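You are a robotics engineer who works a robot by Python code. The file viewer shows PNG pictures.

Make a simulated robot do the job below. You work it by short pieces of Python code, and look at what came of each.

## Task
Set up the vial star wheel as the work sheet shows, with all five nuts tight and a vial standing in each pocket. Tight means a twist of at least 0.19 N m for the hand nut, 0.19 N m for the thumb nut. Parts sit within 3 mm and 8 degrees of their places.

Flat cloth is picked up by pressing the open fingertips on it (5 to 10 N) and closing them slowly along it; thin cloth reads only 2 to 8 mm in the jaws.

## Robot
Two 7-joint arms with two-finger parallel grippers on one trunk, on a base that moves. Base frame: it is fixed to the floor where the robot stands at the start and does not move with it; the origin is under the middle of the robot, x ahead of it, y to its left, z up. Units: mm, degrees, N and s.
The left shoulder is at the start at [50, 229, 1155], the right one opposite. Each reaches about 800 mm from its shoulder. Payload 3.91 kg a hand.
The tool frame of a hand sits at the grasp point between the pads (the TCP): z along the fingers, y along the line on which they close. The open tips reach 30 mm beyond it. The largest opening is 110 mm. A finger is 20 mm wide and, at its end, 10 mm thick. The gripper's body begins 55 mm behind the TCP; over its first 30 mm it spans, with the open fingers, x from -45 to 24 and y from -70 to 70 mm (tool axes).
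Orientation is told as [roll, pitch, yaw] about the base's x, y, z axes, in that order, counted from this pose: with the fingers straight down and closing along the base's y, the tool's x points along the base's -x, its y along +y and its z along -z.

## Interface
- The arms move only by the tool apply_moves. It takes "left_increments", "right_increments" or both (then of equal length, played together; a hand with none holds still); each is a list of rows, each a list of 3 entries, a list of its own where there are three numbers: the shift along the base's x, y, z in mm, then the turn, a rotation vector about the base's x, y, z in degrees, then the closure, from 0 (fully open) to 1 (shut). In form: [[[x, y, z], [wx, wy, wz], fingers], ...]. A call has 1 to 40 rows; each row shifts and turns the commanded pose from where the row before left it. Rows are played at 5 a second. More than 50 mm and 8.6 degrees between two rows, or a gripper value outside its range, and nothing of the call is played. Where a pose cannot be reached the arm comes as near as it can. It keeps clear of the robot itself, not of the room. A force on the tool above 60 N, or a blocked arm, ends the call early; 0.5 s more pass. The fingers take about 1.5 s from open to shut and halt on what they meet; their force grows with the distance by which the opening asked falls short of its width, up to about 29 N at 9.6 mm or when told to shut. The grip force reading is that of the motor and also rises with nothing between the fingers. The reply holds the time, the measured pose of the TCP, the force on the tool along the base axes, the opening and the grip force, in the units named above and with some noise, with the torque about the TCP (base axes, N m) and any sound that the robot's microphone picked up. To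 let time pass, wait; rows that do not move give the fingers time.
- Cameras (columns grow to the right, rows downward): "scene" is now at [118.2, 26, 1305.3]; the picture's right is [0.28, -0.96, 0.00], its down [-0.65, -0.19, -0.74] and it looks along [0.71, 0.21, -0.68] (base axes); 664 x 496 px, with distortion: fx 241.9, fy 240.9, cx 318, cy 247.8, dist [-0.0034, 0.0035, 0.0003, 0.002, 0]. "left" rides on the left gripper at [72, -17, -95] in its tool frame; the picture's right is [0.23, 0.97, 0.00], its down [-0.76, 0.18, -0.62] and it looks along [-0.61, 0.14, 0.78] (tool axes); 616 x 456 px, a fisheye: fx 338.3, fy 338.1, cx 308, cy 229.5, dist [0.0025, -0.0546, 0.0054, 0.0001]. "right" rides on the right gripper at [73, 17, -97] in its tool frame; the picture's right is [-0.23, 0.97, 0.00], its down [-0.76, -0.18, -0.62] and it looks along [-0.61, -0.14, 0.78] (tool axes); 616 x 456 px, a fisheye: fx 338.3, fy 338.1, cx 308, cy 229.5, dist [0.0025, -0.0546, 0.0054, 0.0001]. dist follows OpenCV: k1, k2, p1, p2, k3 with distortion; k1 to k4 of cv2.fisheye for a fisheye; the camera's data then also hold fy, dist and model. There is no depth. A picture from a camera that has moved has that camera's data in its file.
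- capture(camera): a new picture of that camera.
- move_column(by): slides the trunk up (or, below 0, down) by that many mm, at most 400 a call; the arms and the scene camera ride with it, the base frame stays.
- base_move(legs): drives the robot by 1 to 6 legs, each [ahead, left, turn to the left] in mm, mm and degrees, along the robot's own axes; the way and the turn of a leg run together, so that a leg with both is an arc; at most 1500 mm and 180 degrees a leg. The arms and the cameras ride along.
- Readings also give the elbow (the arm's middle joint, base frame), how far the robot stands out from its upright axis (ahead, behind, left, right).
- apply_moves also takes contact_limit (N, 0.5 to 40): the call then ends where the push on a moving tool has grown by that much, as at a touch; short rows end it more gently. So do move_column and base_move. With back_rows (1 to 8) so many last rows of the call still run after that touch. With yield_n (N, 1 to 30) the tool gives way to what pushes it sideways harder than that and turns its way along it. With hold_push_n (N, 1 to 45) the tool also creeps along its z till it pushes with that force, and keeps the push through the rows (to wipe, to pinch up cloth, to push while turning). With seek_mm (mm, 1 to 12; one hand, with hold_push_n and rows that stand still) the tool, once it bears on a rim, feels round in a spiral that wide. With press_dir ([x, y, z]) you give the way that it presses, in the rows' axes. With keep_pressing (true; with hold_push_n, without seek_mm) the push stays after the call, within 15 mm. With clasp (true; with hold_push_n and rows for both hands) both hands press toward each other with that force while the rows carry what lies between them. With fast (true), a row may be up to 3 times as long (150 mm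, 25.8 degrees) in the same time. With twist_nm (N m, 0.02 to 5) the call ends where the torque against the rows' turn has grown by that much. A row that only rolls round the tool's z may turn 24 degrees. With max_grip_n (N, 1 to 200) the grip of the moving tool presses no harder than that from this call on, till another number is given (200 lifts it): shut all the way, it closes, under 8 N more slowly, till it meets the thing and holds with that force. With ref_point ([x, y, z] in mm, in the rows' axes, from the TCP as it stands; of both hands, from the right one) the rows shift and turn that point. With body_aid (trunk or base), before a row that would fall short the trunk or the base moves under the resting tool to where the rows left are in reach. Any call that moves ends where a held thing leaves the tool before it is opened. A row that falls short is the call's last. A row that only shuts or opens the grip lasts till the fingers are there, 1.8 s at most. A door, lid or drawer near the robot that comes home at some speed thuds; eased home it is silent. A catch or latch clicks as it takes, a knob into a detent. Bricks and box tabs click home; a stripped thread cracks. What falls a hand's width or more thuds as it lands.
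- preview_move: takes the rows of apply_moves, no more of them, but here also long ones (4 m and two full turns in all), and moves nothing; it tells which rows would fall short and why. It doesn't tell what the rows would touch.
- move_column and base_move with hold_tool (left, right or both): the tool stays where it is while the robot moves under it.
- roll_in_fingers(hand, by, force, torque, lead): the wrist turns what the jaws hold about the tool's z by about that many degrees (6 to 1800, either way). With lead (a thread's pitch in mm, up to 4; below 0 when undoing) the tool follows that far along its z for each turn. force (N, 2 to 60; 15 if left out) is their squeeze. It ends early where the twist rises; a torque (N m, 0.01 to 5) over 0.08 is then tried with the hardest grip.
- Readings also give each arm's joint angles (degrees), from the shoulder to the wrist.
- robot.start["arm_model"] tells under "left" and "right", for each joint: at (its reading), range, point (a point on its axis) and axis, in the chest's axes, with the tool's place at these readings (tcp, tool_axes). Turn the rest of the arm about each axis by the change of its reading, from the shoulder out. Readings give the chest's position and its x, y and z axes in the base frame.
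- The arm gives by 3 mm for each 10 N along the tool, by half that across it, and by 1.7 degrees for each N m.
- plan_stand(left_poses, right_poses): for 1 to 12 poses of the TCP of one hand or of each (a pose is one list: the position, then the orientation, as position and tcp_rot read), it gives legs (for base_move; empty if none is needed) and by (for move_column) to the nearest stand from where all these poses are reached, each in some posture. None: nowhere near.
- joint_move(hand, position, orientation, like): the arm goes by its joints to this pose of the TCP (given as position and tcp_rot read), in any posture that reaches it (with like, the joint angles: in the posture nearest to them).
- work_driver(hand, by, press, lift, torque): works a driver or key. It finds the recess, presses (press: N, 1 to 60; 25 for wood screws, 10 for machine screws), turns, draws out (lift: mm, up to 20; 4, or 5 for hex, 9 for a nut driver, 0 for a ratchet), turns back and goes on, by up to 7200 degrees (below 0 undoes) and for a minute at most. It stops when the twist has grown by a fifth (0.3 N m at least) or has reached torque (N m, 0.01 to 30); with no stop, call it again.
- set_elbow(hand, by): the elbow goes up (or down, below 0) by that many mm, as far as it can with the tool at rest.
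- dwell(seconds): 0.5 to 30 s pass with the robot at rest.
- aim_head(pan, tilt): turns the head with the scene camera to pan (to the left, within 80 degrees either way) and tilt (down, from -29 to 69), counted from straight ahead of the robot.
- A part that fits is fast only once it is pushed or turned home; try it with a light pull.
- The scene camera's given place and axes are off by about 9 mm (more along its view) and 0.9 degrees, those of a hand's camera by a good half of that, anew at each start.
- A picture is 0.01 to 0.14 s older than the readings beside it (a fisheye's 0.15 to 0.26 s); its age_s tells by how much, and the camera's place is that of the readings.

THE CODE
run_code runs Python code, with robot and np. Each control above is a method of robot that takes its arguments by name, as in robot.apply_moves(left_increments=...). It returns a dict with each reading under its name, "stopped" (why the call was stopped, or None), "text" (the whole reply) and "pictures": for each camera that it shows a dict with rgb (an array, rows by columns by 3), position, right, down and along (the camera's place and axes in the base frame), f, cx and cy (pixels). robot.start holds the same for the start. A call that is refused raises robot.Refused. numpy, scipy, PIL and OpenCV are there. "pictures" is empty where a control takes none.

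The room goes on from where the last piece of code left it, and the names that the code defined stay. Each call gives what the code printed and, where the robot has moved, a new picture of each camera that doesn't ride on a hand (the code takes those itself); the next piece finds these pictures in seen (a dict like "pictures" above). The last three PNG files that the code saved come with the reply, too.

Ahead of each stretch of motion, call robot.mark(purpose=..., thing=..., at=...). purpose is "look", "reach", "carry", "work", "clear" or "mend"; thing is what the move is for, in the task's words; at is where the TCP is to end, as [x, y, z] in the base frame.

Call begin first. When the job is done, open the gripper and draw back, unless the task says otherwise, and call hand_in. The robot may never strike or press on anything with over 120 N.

Request:
begin()

```text
The code runs in /workdir/runs/start0.
clock: 0.0
left_position: [412.7, 245.6, 1228.4]
left_tcp_rot: [0.0, 0.0, -0.1]
left_force: [-0.2, -0.1, -1.1]
left_ft_torque: [0.03, 0.02, 0.03]
left_width: 110.1
left_finger_force: 0.0
left_joint angles: [124.8, 47.7, -88.3, 93.0, -63.3, 115.2, -128.3]
left_elbow: [231.6, 442.1, 1280.5]
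right_position: [332.0, -120.1, 1143.4]
right_tcp_rot: [0.1, 0.0, 0.0]
right_force: [0.7, -0.1, 0.8]
right_ft_torque: [0.0, -0.03, -0.02]
right_width: 110.0
right_finger_force: 0.1
right_joint angles: [97.4, 34.2, -61.5, 117.6, -67.7, 115.2, -89.9]
right_elbow: [314.5, -389.7, 1200.0]
trunk travel left (down, up): [-375.0, 128.0]
robot x, y, heading: [-0.3, -0.3, -0.0]
stands out: [461.0, 295.0, 508.0, 457.0]
chest position: [0.1, -0.4, 1154.8]
chest axes: [[1.0, 0.0, 0.0], [0.0, 1.0, 0.0], [0.0, 0.0, 1.0]]
head pan, tilt: [16.3, 42.5]
at 0 s; pictures: scene
```

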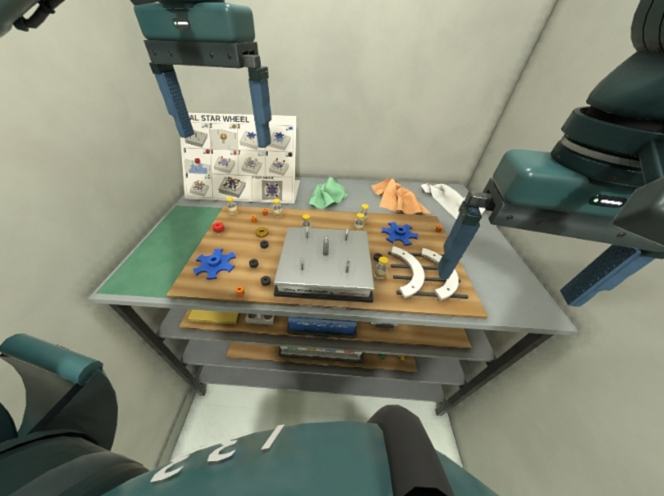

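```python
from PIL import Image
import cv2, os
print(os.getcwd())
print({k:(v if k not in('pictures',) else list(v)) for k,v in robot.start.items() if k!='text'})
def save(p,name,scale=1,crop=None):
    im=Image.fromarray(p['rgb'] if isinstance(p,dict) else p)
    if crop: im=im.crop(crop)
    if scale!=1: im=im.resize((int(im.width*scale),int(im.height*scale)),Image.LANCZOS)
    im.save(name)
def cap(c):
    r=robot.capture(camera=c)
    return r['pictures'][c]
S0=cap('scene');L0=cap('left');R0=cap('right')
for p in (S0,L0,R0): print({k:v for k,v in p.items() if k!='rgb'})
save(S0,'s.png',4,(160,100,500,330));save(L0,'l.png',2);save(R0,'r.png',2)
```

```text
/workdir/runs/start0
{'stopped': None, 'clock': 0.0, 'left_position': [412.7, 245.6, 1228.4], 'left_tcp_rot': [0.0, 0.0, -0.1], 'left_force': [-0.2, -0.1, -1.1], 'left_ft_torque': [0.03, 0.02, 0.03], 'left_width': 110.1, 'left_finger_force': 0.0, 'left_joint angles': [124.8, 47.7, -88.3, 93.0, -63.3, 115.2, -128.3], 'left_elbow': [231.6, 442.1, 1280.5], 'right_position': [332.0, -120.1, 1143.4], 'right_tcp_rot': [0.1, 0.0, 0.0], 'right_force': [0.7, -0.1, 0.8], 'right_ft_torque': [0.0, -0.03, -0.02], 'right_width': 110.0, 'right_finger_force': 0.1, 'right_joint angles': [97.4, 34.2, -61.5, 117.6, -67.7, 115.2, -89.9], 'right_elbow': [314.5, -389.7, 1200.0], 'trunk travel left (down, up)': [-375.0, 128.0], 'robot x, y, heading': [-0.3, -0.3, -0.0], 'stands out': [461.0, 295.0, 508.0, 457.0], 'chest position': [0.1, -0.4, 1154.8], 'chest axes': [[1.0, 0.0, 0.0], [0.0, 1.0, 0.0], [0.0, 0.0, 1.0]], 'head pan, tilt': [16.3, 42.5], 'pictures': ['scene', 'right', 'left'], 'arm_model': {'left': {'at': [124.8, 47.75, -88.32, 93.03, -63.29, 115.16, -128.29], 'range': [[-66.0, 170.0], [-23.0, 147.0], [-147.0, 147.0], [2.0, 144.0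], [-164.0, 164.0], [-115.0, 115.0], [-172.0, 172.0]], 'point': [[50.0, 164.6, 0.0], [50.0, 229.0, 0.0], [101.4, 297.8, 35.7], [233.0, 445.0, 127.9], [298.5, 390.9, 176.8], [412.9, 246.0, 263.6], [412.9, 246.0, 208.6]], 'axis': [[0.0, -1.0, 0.0], [-0.5707, 0.0, 0.8212], [-0.5522, -0.7402, -0.3837], [0.5882, -0.0197, -0.8085], [-0.5608, 0.7104, -0.4253], [0.7849, 0.6196, 0.0], [-0.0001, 0.0001, 1.0]], 'slides': [False, False, False, False, False, False, False], 'tcp': [412.9, 246.0, 73.6], 'tool_axes': [[-1.0, 0.0, -0.0001], [0.0, 1.0, -0.0001], [0.0001, -0.0001, -1.0]]}, 'right': {'at': [97.41, 34.16, -61.46, 117.57, -67.71, 115.16, -89.92], 'range': [[-66.0, 170.0], [-23.0, 147.0], [-147.0, 147.0], [2.0, 144.0], [-164.0, 164.0], [-115.0, 115.0], [-172.0, 172.0]], 'point': [[50.0, -164.6, 0.0], [50.0, -229.0, 0.0], [126.3, -281.2, 9.9], [312.9, -388.5, 43.8], [331.4, -305.0, 91.7], [331.2, -120.5, 178.8], [331.2, -120.4, 123.8]], 'axis': [[0.0, -1.0, 0.0], [0.1289, 0.0, -0.9917], [0.8206, -0.5615, 0.1067], [-0.3793, -0.3953, 0.8366], [-0.0008, 0.9043, 0.427], [-1.0, -0.0007, -0.0003], [0.0003, 0.002, -1.0]], 'slides': [False, False, False, False, False, False, False], 'tcp': [331.2, -120.1, -11.2], 'tool_axes': [[-1.0, 0.0007, -0.0003], [0.0007, 1.0, 0.002], [0.0003, 0.002, -1.0]]}}}
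{'position': array([ 118.2,   26. , 1305.3]), 'right': array([ 0.2805, -0.9598,  0.    ]), 'down': array([-0.648 , -0.1894, -0.7377]), 'along': array([ 0.7081,  0.207 , -0.6751]), 'f': 241.9, 'cx': 318.0, 'cy': 247.8, 'fy': 240.9, 'dist': array([-0.0034,  0.0035,  0.0003,  0.002 ,  0.    ]), 'model': 'radial', 'age_s': 0.032}
{'position': array([ 340.9,  230.2, 1322.9]), 'right': array([-2.268e-01,  9.739e-01, -4.000e-04]), 'down': array([0.7611, 0.1776, 0.6239]), 'along': array([ 0.6078,  0.1412, -0.7815]), 'f': 338.3, 'cx': 308.0, 'cy': 229.5, 'fy': 338.1, 'dist': array([ 0.0025, -0.0546,  0.0054,  0.0001]), 'model': 'fisheye', 'age_s': 0.164}
{'position': array([ 258.4, -102. , 1239.8]), 'right': array([0.2265, 0.974 , 0.0034]), 'down': array([ 0.7604, -0.179 ,  0.6243]), 'along': array([ 0.6086, -0.1388, -0.7813]), 'f': 338.3, 'cx': 308.0, 'cy': 229.5, 'fy': 338.1, 'dist': array([ 0.0025, -0.0546,  0.0054,  0.0001]), 'model': 'fisheye', 'age_s': 0.232}
at 0 s; pictures: s.png, l.png, r.png
```

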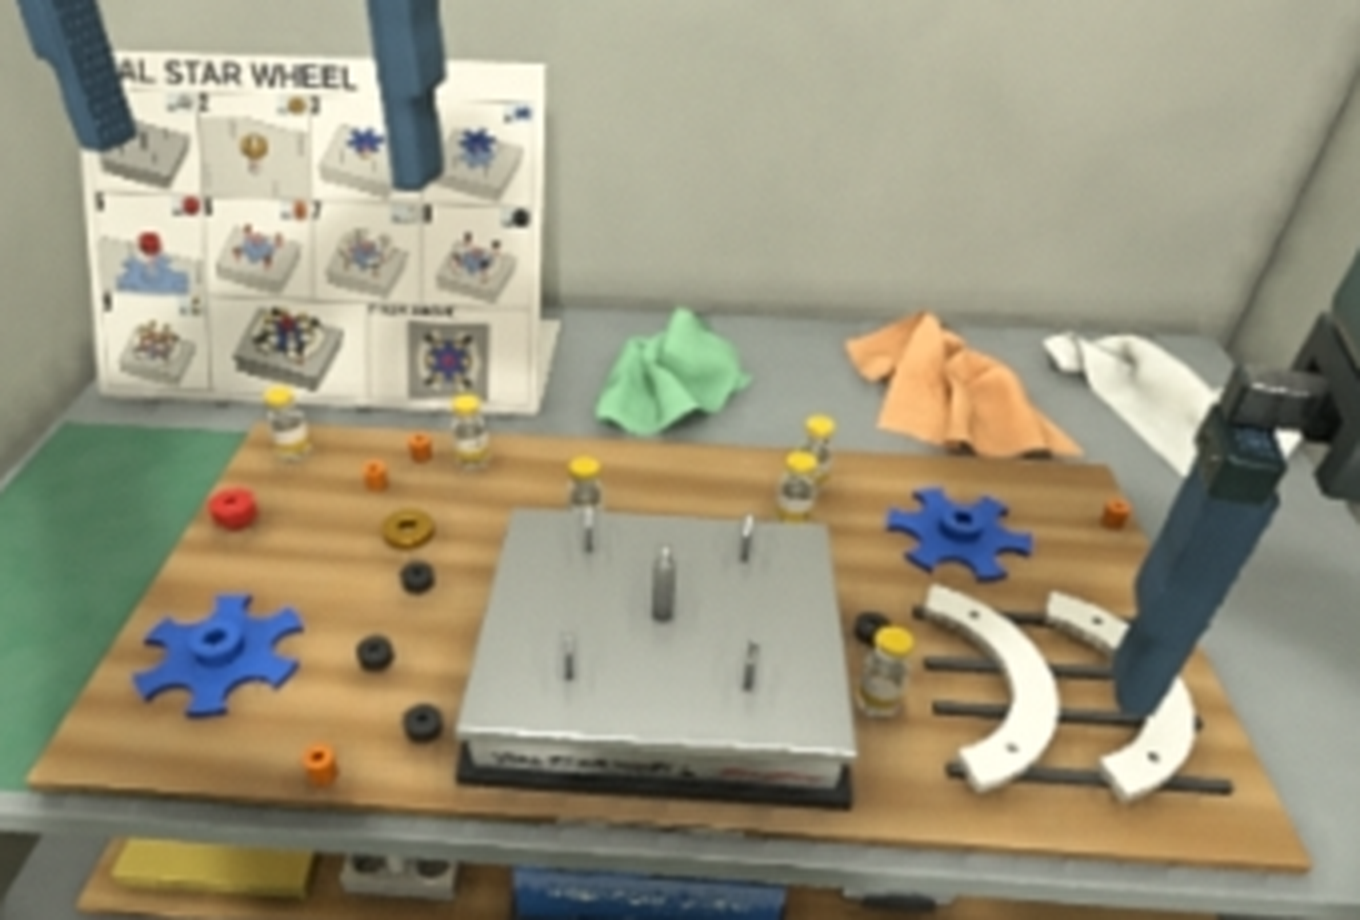

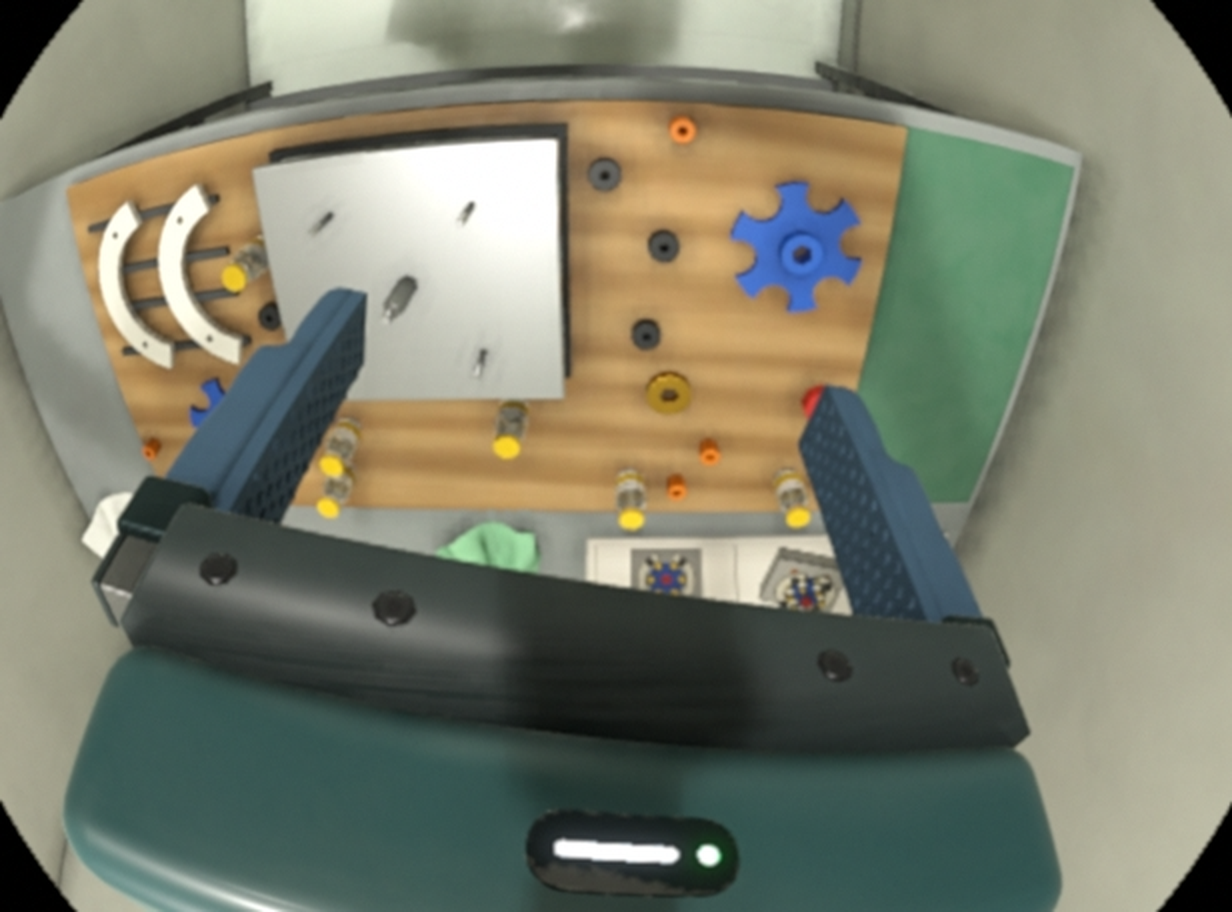

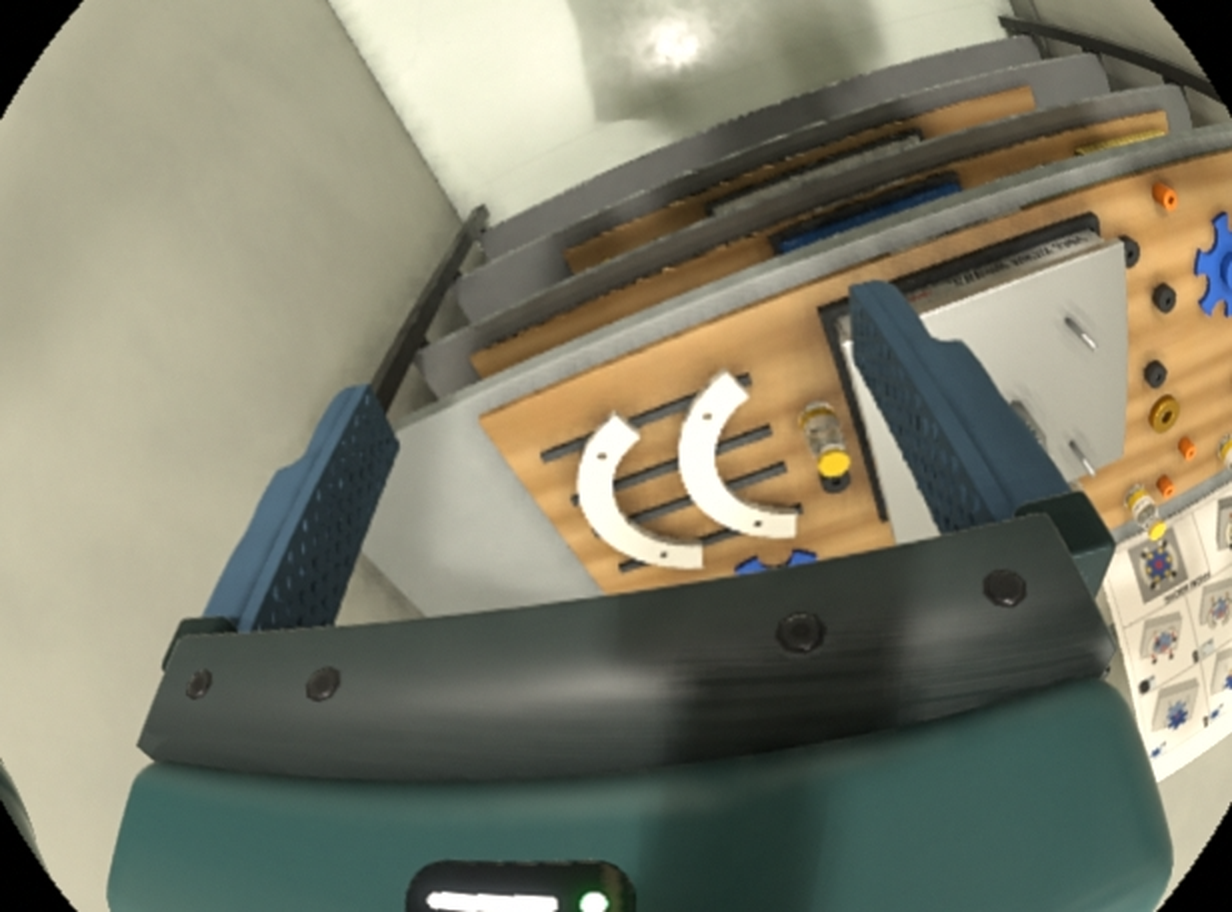

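```python
from scipy.spatial.transform import Rotation as Rot
from scipy.optimize import least_squares
def capn(c,n=6):
    ps=[cap(c) for _ in range(n)]
    p=dict(ps[-1]); p['rgb']=np.clip(np.mean([q['rgb'].astype(float) for q in ps],0)+.5,0,255).astype(np.uint8)
    for k in('position','right','down','along'): p[k]=np.mean([q[k] for q in ps],0)
    return p
def Kof(p): return np.array([[p['f'],0,p['cx']],[0,p['fy'],p['cy']],[0,0,1.]])
def Rof(p):
    M=np.array([p['right'],p['down'],p['along']]).T
    u,s,vt=np.linalg.svd(M); return u@vt
def proj(p,X):
    X=np.atleast_2d(np.array(X,float)); c=(X-p['position'])@Rof(p)
    d=np.array(p['dist'],float)
    if p['model']=='fisheye':
        r=np.hypot(c[:,0],c[:,1])+1e-12; th=np.arctan2(r,c[:,2])
        td=th*(1+d[0]*th**2+d[1]*th**4+d[2]*th**6+d[3]*th**8)
        x=td*c[:,0]/r;y=td*c[:,1]/r
    else:
        a=c[:,0]/c[:,2];b=c[:,1]/c[:,2];r2=a*a+b*b
        k=1+d[0]*r2+d[1]*r2**2+d[4]*r2**3
        x=a*k+2*d[2]*a*b+d[3]*(r2+2*a*a);y=b*k+d[2]*(r2+2*b*b)+2*d[3]*a*b
    return np.stack([p['f']*x+p['cx'],p['fy']*y+p['cy']],1)
def ray(p,uv):
    uv=np.atleast_2d(np.array(uv,float)); d=np.array(p['dist'],float)
    if p['model']=='fisheye':
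        x=(uv[:,0]-p['cx'])/p['f'];y=(uv[:,1]-p['cy'])/p['fy'];td=np.hypot(x,y)+1e-12;th=td.copy()
        for _ in range(20):
            f=th*(1+d[0]*th**2+d[1]*th**4+d[2]*th**6+d[3]*th**8)-td
            th-=f/(1+3*d[0]*th**2+5*d[1]*th**4+7*d[2]*th**6+9*d[3]*th**8)
        c=np.stack([np.sin(th)*x/td,np.sin(th)*y/td,np.cos(th)],1)
    else:
        n=cv2.undistortPoints(uv.reshape(-1,1,2),Kof(p),d).reshape(-1,2)
        c=np.c_[n,np.ones(len(n))];c/=np.linalg.norm(c,axis=1)[:,None]
    return c@Rof(p).T
def onz(p,uv,z):
    r=ray(p,uv);t=(z-p['position'][2])/r[:,2];return (p['position']+r*t[:,None]).squeeze()
def tri(obs):
    A=np.zeros((3,3));b=np.zeros(3)
    for p,uv in obs:
        r=ray(p,uv)[0];M=np.eye(3)-np.outer(r,r);A+=M;b+=M@p['position']
    X=np.linalg.solve(A,b)
    return X,[np.round(proj(p,X)[0]-uv,1).tolist() for p,uv in obs]
def ortho(p,z,x0,x1,y0,y1,s=2,grid=0):
    # top view: up = +x, left = +y
    H=int((x1-x0)*s);W=int((y1-y0)*s)
    yy,xx=np.meshgrid(y1-(np.arange(W)+.5)/s,x1-(np.arange(H)+.5)/s)
    uv=proj(p,np.c_[xx.ravel(),yy.ravel(),np.full(xx.size,z)]).astype(np.float32)
    im=cv2.remap(p['rgb'],uv[:,0].reshape(H,W),uv[:,1].reshape(H,W),cv2.INTER_CUBIC)
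    if grid:
        for x in np.arange(np.ceil(x0/grid)*grid,x1,grid):
            r=int((x1-x)*s);cv2.line(im,(0,r),(12,r),(255,0,255),1);cv2.putText(im,str(int(x)),(14,r+4),0,.4,(255,0,255),1)
            for y in np.arange(np.ceil(y0/grid)*grid,y1,grid):
                cv2.drawMarker(im,(int((y1-y)*s),r),(255,0,255),cv2.MARKER_CROSS,5,1)
        for y in np.arange(np.ceil(y0/grid)*grid,y1,grid):
            c=int((y1-y)*s);cv2.line(im,(c,0),(c,12),(255,0,255),1);cv2.putText(im,str(int(y)),(c-12,24),0,.4,(255,0,255),1)
    return im
np.set_printoptions(precision=2,suppress=True,linewidth=160)
S0=capn('scene',10);L0=capn('left',10);R0=capn('right',10)
sc=lambda u,v:((u+.5)/4-.5+160,(v+.5)/4-.5+100)
h=lambda u,v:((u+.5)/2-.5,(v+.5)/2-.5)
print('orange front',tri([(S0,sc(320,756)),(L0,h(683,131)),(R0,h(1168,200))]))
print('black1',tri([(S0,sc(375,647)),(L0,h(664,247)),(R0,h(1166,299))]))
print('brass',tri([(S0,sc(408,525)),(L0,h(669,394)),(R0,h(1165,413))]))
print('vial R cap',tri([(S0,sc(894,638)),(L0,h(234,278)),(R0,h(834,463))]))
print('rail hole',tri([(S0,sc(1012,748)),(L0,h(180,220)),(R0,h(707,416))]))
print('rail hole',tri([(S0,sc(974,614)),(L0,h(209,339)),(R0,h(758,523))]))
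print('plate FL',tri([(S0,sc(458,728)),(L0,h(558,140)),(R0,h(1123,241))]))
print('board FR',tri([(S0,sc(1309,866)),(L0,h(68,187)),(R0,h(480,415))]))
print('sheet BR',tri([(S0,sc(540,412)),(L0,h(587,540))]))
save(S0,'s.png',9,(175,108,305,208))
```

```text
orange front (array([413.41, 299.87, 845.81]), [[2.9, -0.8], [4.0, -1.8], [0.4, -0.1]])
black1 (array([502.85, 309.34, 847.59]), [[2.7, -0.5], [3.7, -1.6], [0.7, -0.0]])
brass (array([631.13, 348.45, 843.76]), [[2.4, -0.3], [3.1, -1.0], [0.9, -0.2]])
vial R cap (array([571.81, -15.35, 883.64]), [[2.6, -1.2], [2.4, -1.2], [1.3, -1.4]])
rail hole (array([545.37, -97.77, 837.44]), [[3.0, -1.5], [2.5, -1.4], [1.3, -1.4]])
rail hole (array([659.22, -71.25, 840.81]), [[2.7, -1.6], [2.4, -1.4], [1.2, -1.5]])
plate FL (array([432.99, 217.23, 877.82]), [[2.1, -1.0], [3.5, -2.3], [0.1, 0.3]])
board FR (array([ 520.26, -266.01,  818.68]), [[3.8, -1.1], [2.2, -1.9], [1.8, -0.2]])
sheet BR (array([818.93, 314.55, 840.99]), [[1.0, -0.8], [1.8, -1.5]])
at 0 s; pictures: s.png
```

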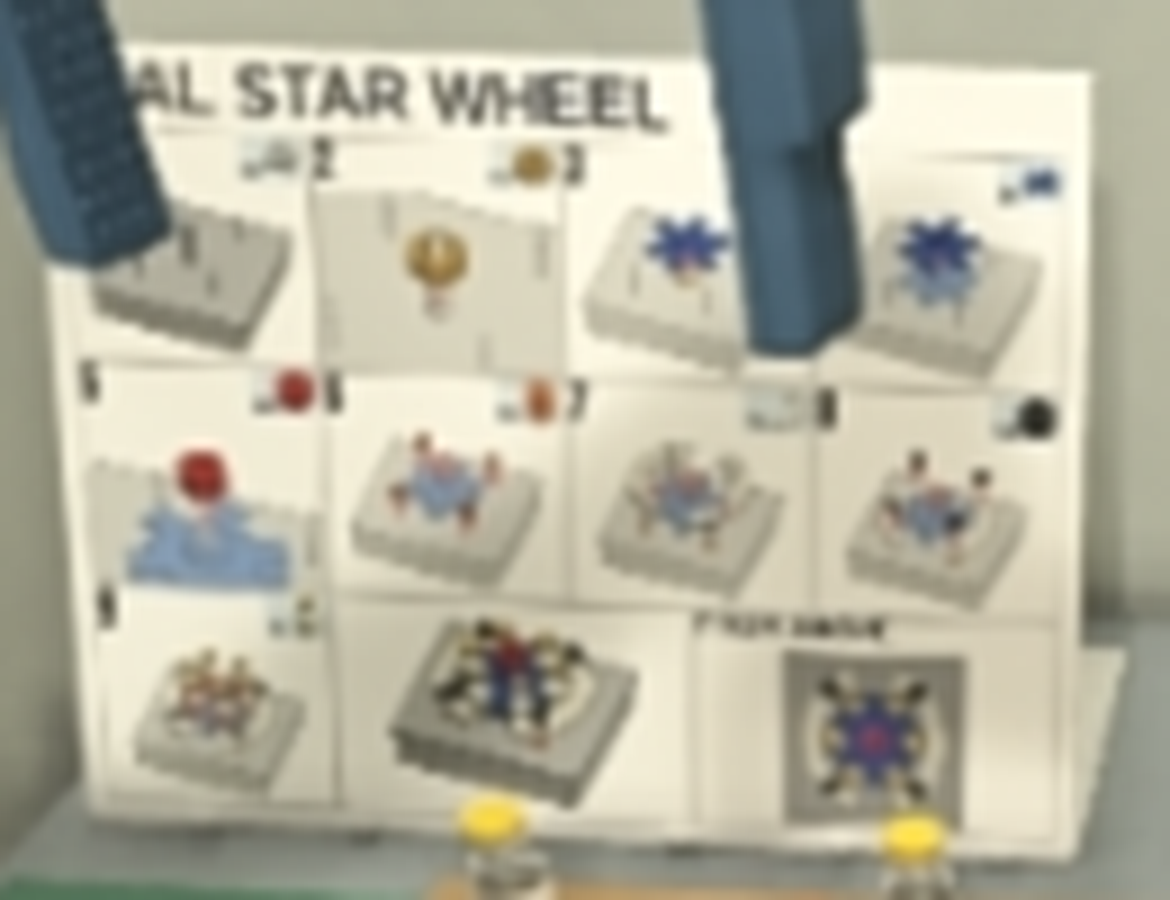

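```python
save(ortho(S0,830,350,900,-300,550,1.6,50),'s.png')
save(ortho(L0,830,350,900,-300,550,1.6,50),'l.png')
save(ortho(R0,830,350,900,-300,550,1.6,50),'r.png')
```

```text
at 0 s; pictures: s.png, l.png, r.png
```

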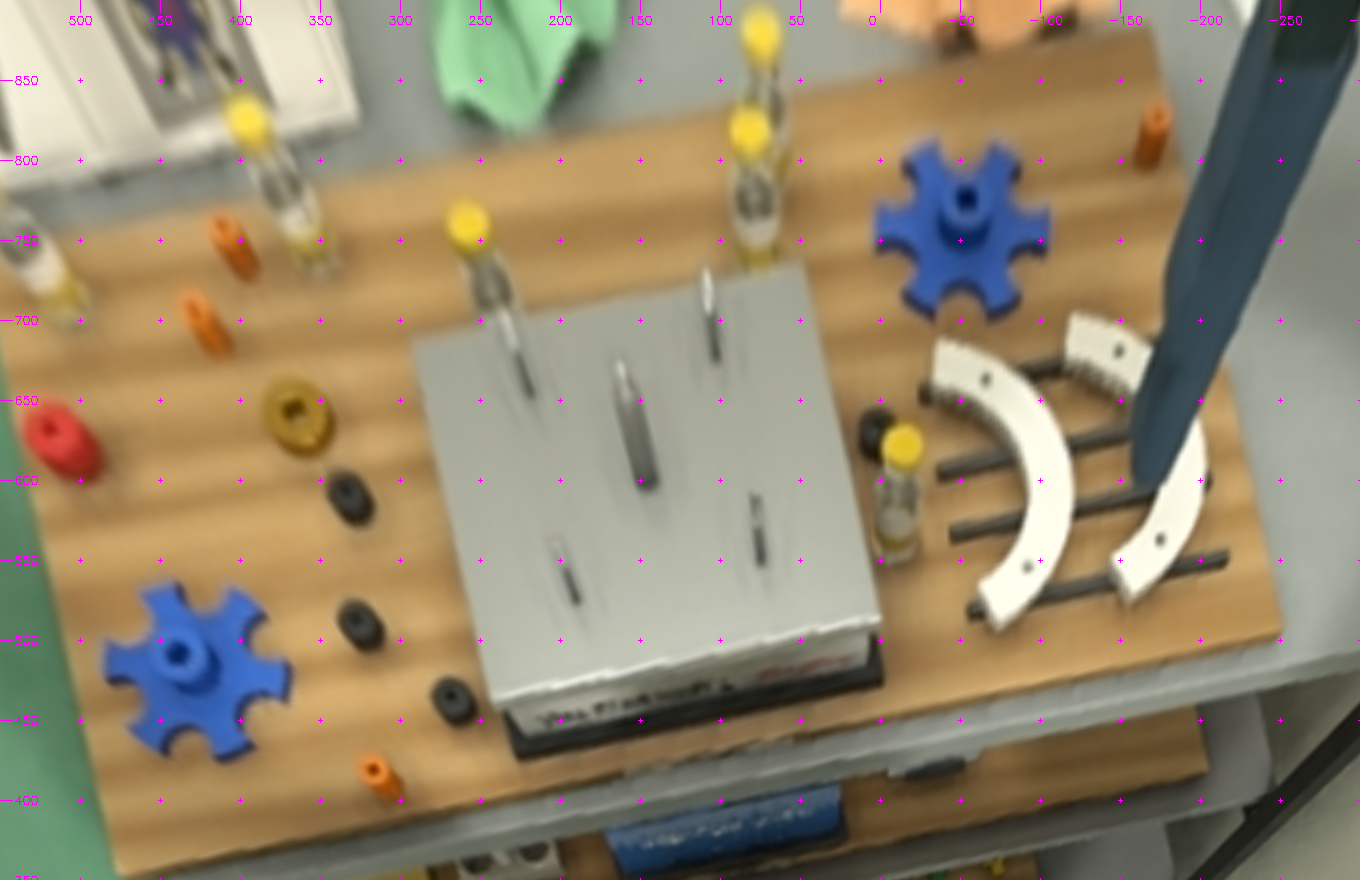

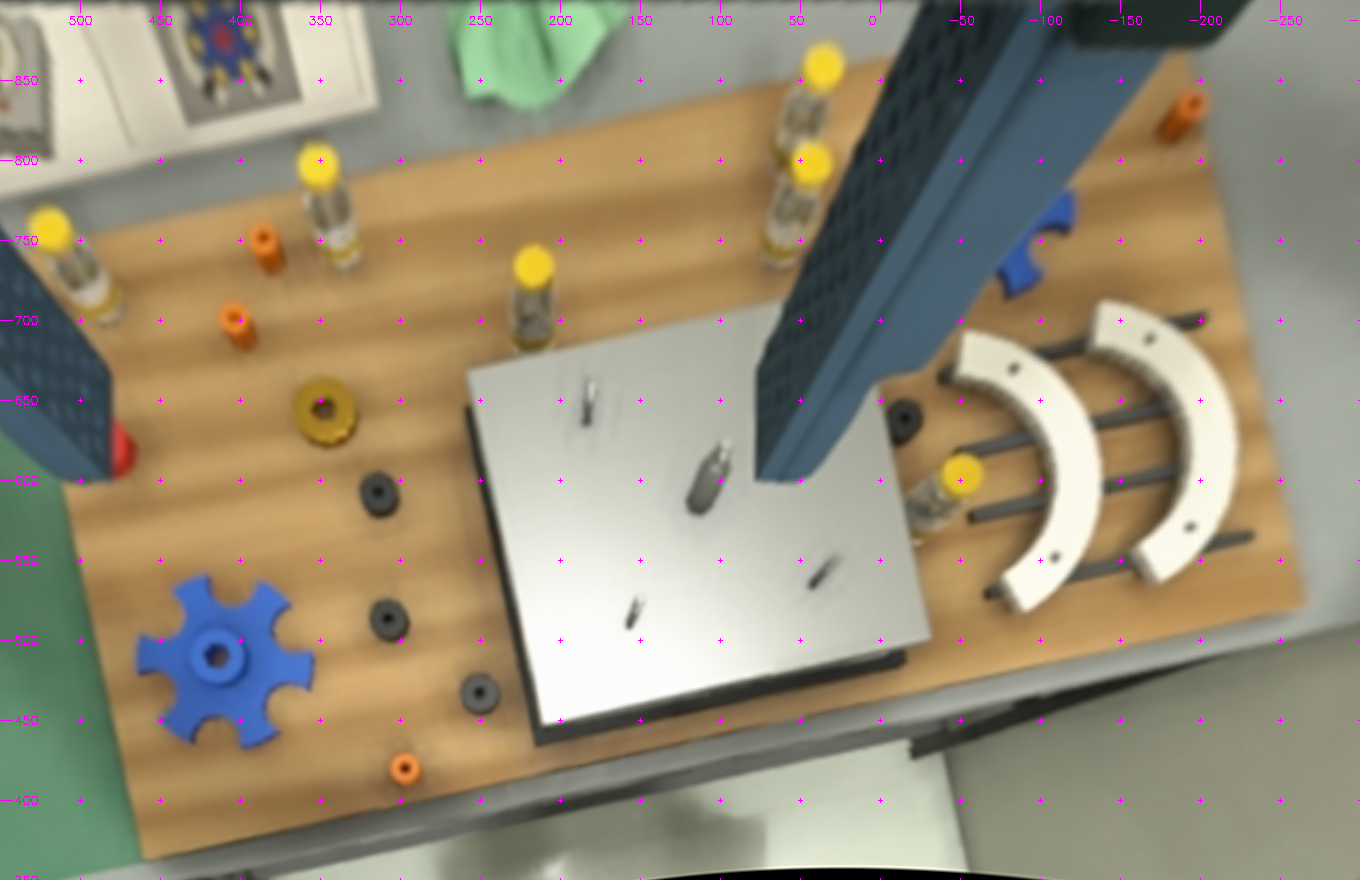

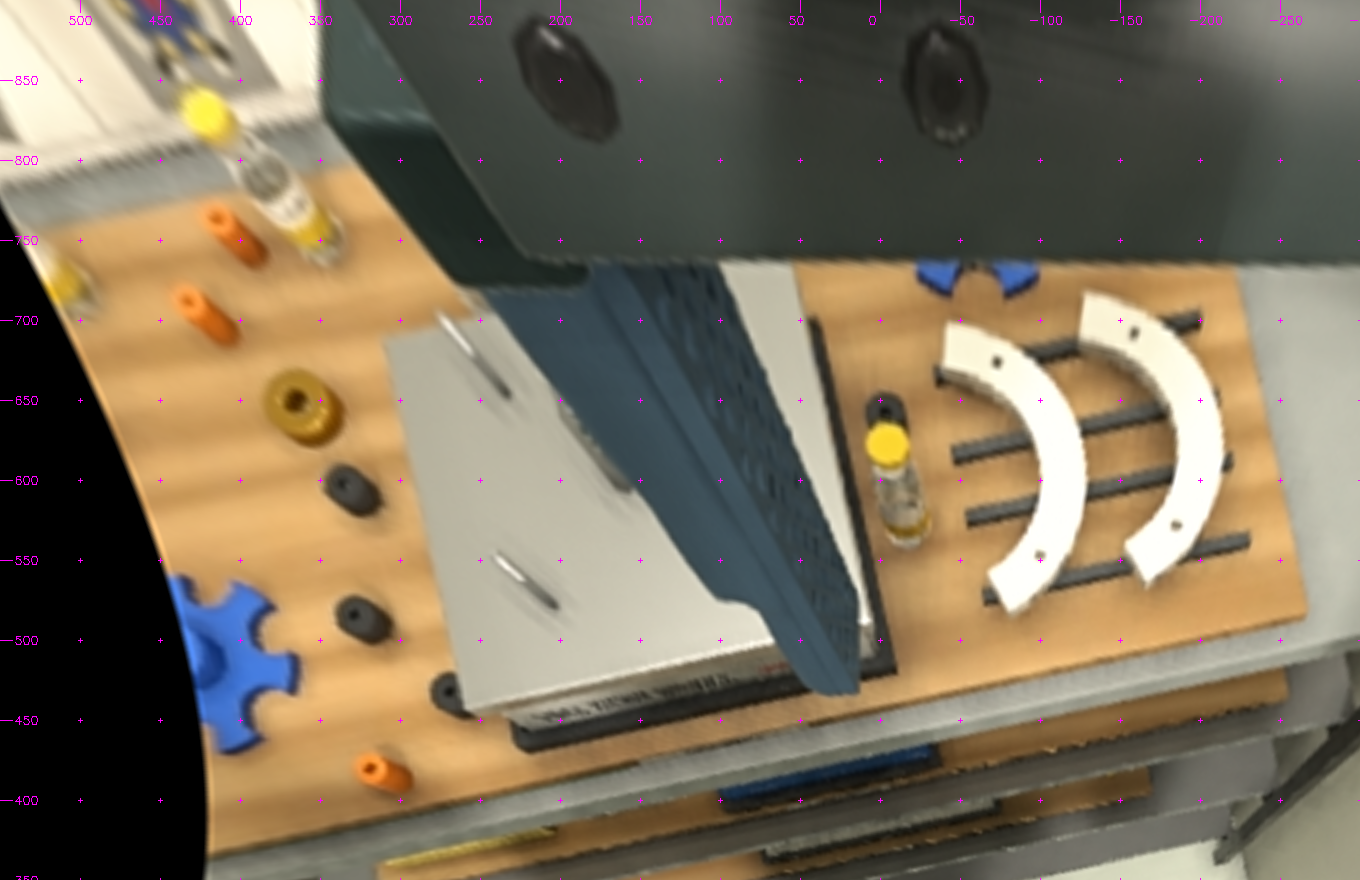

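```python
def eul(M):
    return Rot.from_matrix(M@np.diag([-1,1,-1.])).as_euler('xyz',degrees=True)
def mat(e):
    return Rot.from_euler('xyz',e,degrees=True).as_matrix()@np.diag([-1,1,-1.])
Lp=[[640,345,845],[488,410,850],[620,505,850],[415,297,850],[690,400,850],[742,380,850],[465,250,850],[708,490,880],[745,338,880],[690,215,880],[560,130,930],[610,200,930]]
Rp=[[755,-55,850],[805,-175,850],[635,-5,850],[600,-115,850],[620,-195,850],[745,65,880],[800,55,880],[570,-12,880],[560,130,930],[630,90,930],[510,60,930]]
for pit in (0,-20):
  try:
    r=robot.plan_stand(left_poses=[p+[0,pit,12] for p in Lp],right_poses=[p+[0,pit,12] for p in Rp]); print(pit,r)
  except Exception as e: print(e)
print(proj(R0,[[250,0,0],[250,-100,0],[250,100,200]]))
print(onz(R0,[[308,0],[400,0],[480,0]],0),onz(L0,[[308,0],[200,0],[400,0]],0))
save(ortho(S0,0,0,1200,-700,700,.7,100),'s.png')
save(ortho(R0,0,0,1200,-700,700,.7,100),'r.png')
save(S0,'l.png',2)
```

```text
0 {'stopped': None, 'text': 'legs: None\nby: None', 'legs': None, 'by': None, 'pictures': {}}
-20 {'stopped': None, 'text': 'legs: [[150.0, 0.0, 0.0], [0.0, 0.0, 15.0]]\nby: 0.0', 'legs': [[150.0, 0.0, 0.0], [0.0, 0.0, 15.0]], 'by': 0.0, 'pictures': {}}
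[[335.25  -3.79]
 [306.78   1.52]
 [374.16  -9.54]]
[[245.21 -94.61   0.  ]
 [295.2  224.65   0.  ]
 [299.97 553.79   0.  ]] [[ 325.39  225.99    0.  ]
 [ 383.37 -178.51    0.  ]
 [ 222.96  554.87    0.  ]]
at 0 s; pictures: scene, s.png, r.png, l.png
```

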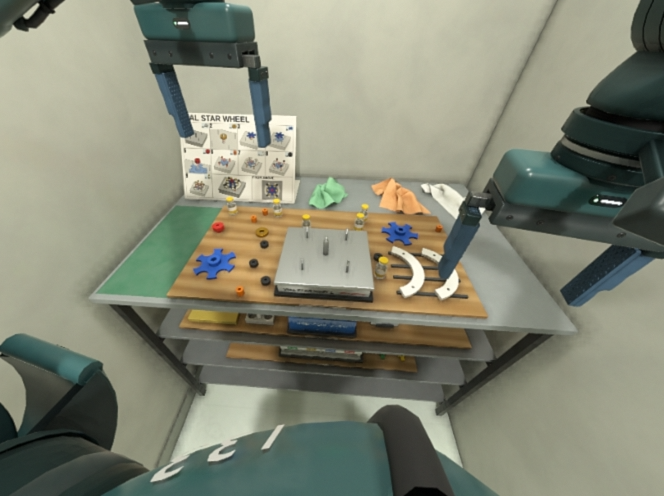

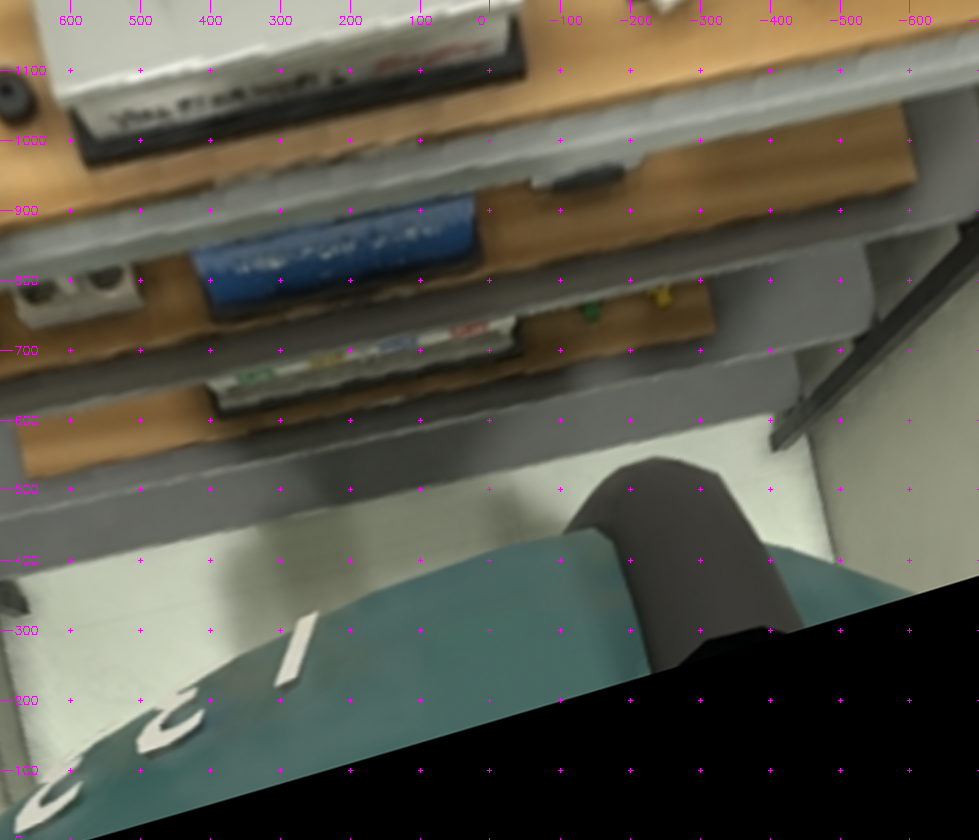

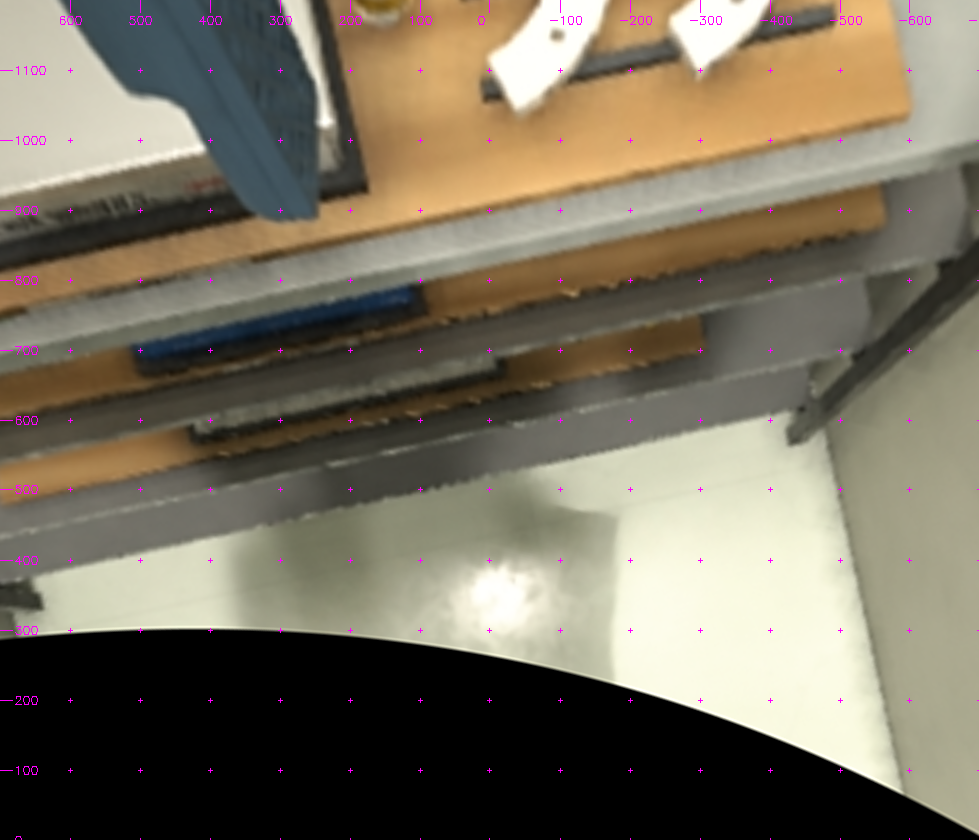

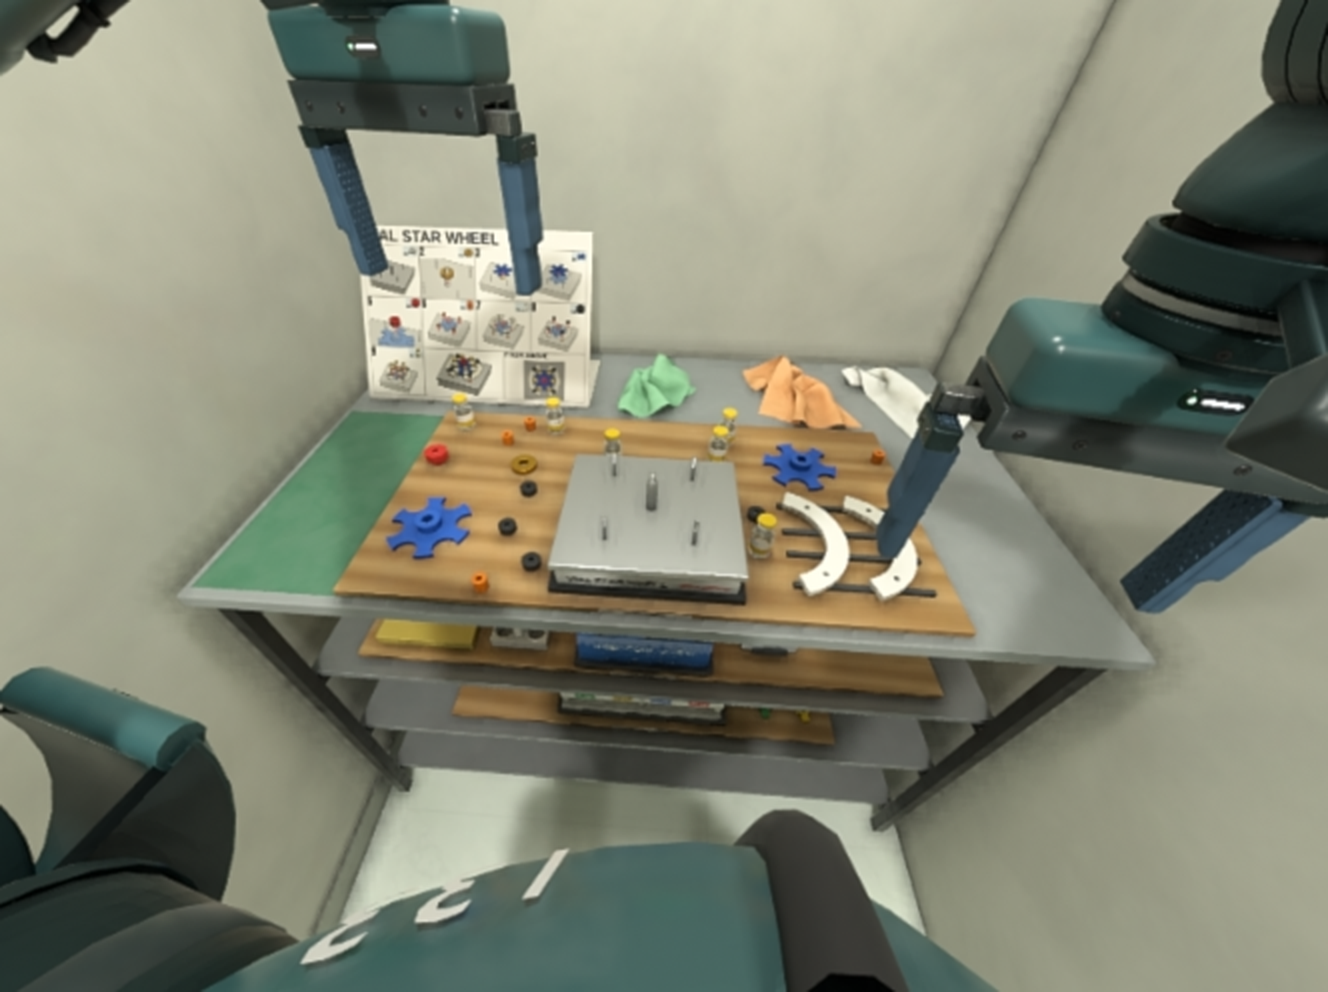

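```python
a=np.radians(12.0);U=np.array([np.cos(a),np.sin(a),0]);V=np.array([-np.sin(a),np.cos(a),0]);Z=np.array([0,0,1.])
def W(u,v,z): return U*u+V*v+Z*z
def T(X): X=np.array(X);return np.stack([X@U,X@V,X[...,2]],-1)
for u in (700,740,770,800,830,860,900,950):
    r=robot.plan_stand(left_poses=[list(W(u,229,850))+[0,0,12]],right_poses=[list(W(u,-229,850))+[0,0,12]]); print(u,r['legs'],r['by'])
# sheet
print(T(tri([(S0,sc(540,412)),(L0,h(587,540)),(R0,h(1098,597))])[0]))
print(T(tri([(S0,sc(545,64)),(R0,h(1157,781))])[0]),tri([(S0,sc(545,64)),(R0,h(1157,781))]))
print(T(onz(S0,[sc(100,397),sc(540,412)],830)))
print(T(onz(S0,[(90,298),(577,331)],822)))
print(T(onz(S0,[sc(28,784),sc(1309,866),sc(1112,465),sc(255,423)],830)))
print(T(onz(L0,[h(906,128),h(68,187)],830)))
```

```text
700 [[150.0, 75.0, 0.0], [0.0, 0.0, 15.0]] -100.0
740 [[150.0, 75.0, 0.0]] -100.0
770 [[150.0, 75.0, 0.0], [0.0, 0.0, 15.0]] -100.0
800 None None
830 None None
860 None None
900 None None
950 None None
[864.59 129.45 860.94]
[ 992.78  139.31 1092.64] (array([ 942.12,  342.68, 1092.64]), [[0.1, -0.4], [0.0, -0.5]])
[[874.12 560.41 830.  ]
 [878.03 143.64 830.  ]]
[[ 426.48  577.88  822.  ]
 [ 425.21 -530.93  822.  ]]
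[[ 441.73  389.5   830.  ]
 [ 442.25 -350.12  830.  ]
 [ 830.37 -353.17  830.  ]
 [ 840.82  398.16  830.  ]]
[[ 450.5   373.73  830.  ]
 [ 454.19 -364.82  830.  ]]
at 0 s; pictures: scene
```

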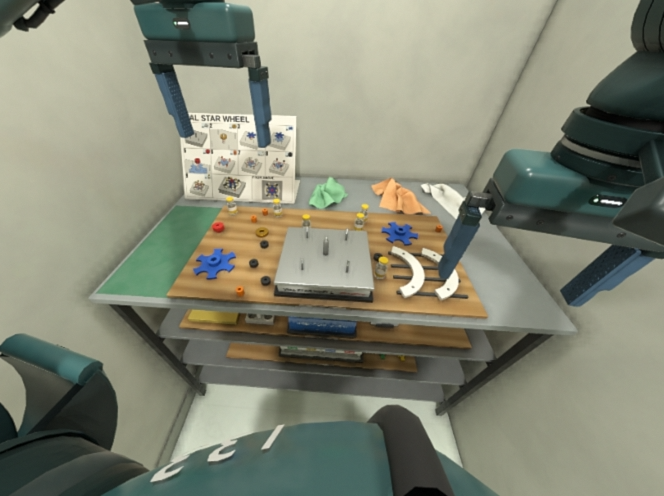

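```python
ST={}
def upd(r):
    for k,v in r.items():
        if k not in('pictures','text'): ST[k]=v
    return r
upd(robot.start)
def brief(r,hs=('left','right')):
    print('t',r.get('clock'),'stopped:',r.get('stopped'))
    for hd in hs:
        if hd+'_position' in r:
            print(' ',hd,'uvz',T(r[hd+'_position']),'rot',r[hd+'_tcp_rot'],'F',r[hd+'_force'],'Tq',r[hd+'_ft_torque'],'w',r[hd+'_width'],'ff',r[hd+'_finger_force'],'elb',T(r[hd+'_elbow']),'q',r[hd+'_joint angles'])
    for k in r:
        if k not in robot.start and k not in('text','pictures'): print('  ',k,':',r[k])
r=robot.capture(camera='left');print(r['text'])
robot.mark(purpose='reach',thing='stand at the table with the vial star wheel parts',at=[510,362,1228])
r=upd(robot.base_move(legs=[[158,20,12]]));print(r['text'])
S1=capn('scene',8);L1=capn('left',8);R1=capn('right',8)
save(S1,'s.png',2);save(L1,'l.png',2);save(R1,'r.png',2)
```

```text
taken
clock: 1.7
left_position: [508.7, 362.1, 1228.1]
left_tcp_rot: [0.1, 0.0, 11.9]
left_force: [0.4, -0.7, 0.8]
left_ft_torque: [0.0, 0.0, -0.01]
left_width: 110.1
left_finger_force: 0.0
left_joint angles: [124.8, 47.8, -88.3, 93.0, -63.3, 115.2, -128.3]
left_elbow: [289.1, 520.9, 1282.3]
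right_position: [503.5, -13.4, 1143.2]
right_tcp_rot: [0.1, 0.0, 11.8]
right_force: [0.4, 0.3, 0.6]
right_ft_torque: [0.03, 0.03, 0.04]
right_width: 110.0
right_finger_force: 0.1
right_joint angles: [97.4, 34.2, -61.5, 117.6, -67.7, 115.2, -89.9]
right_elbow: [543.5, -279.5, 1198.9]
trunk travel left (down, up): [-375.0, 128.0]
robot x, y, heading: [156.4, 35.0, 11.8]
stands out: [461.0, 295.0, 508.0, 457.0]
chest position: [156.4, 36.1, 1154.1]
chest axes: [[0.9787, 0.2055, -0.0005], [-0.2055, 0.9787, -0.0002], [0.0004, 0.0003, 1.0]]
head pan, tilt: [16.3, 42.5]
at 2 s; pictures: scene, s.png, l.png, r.png
```

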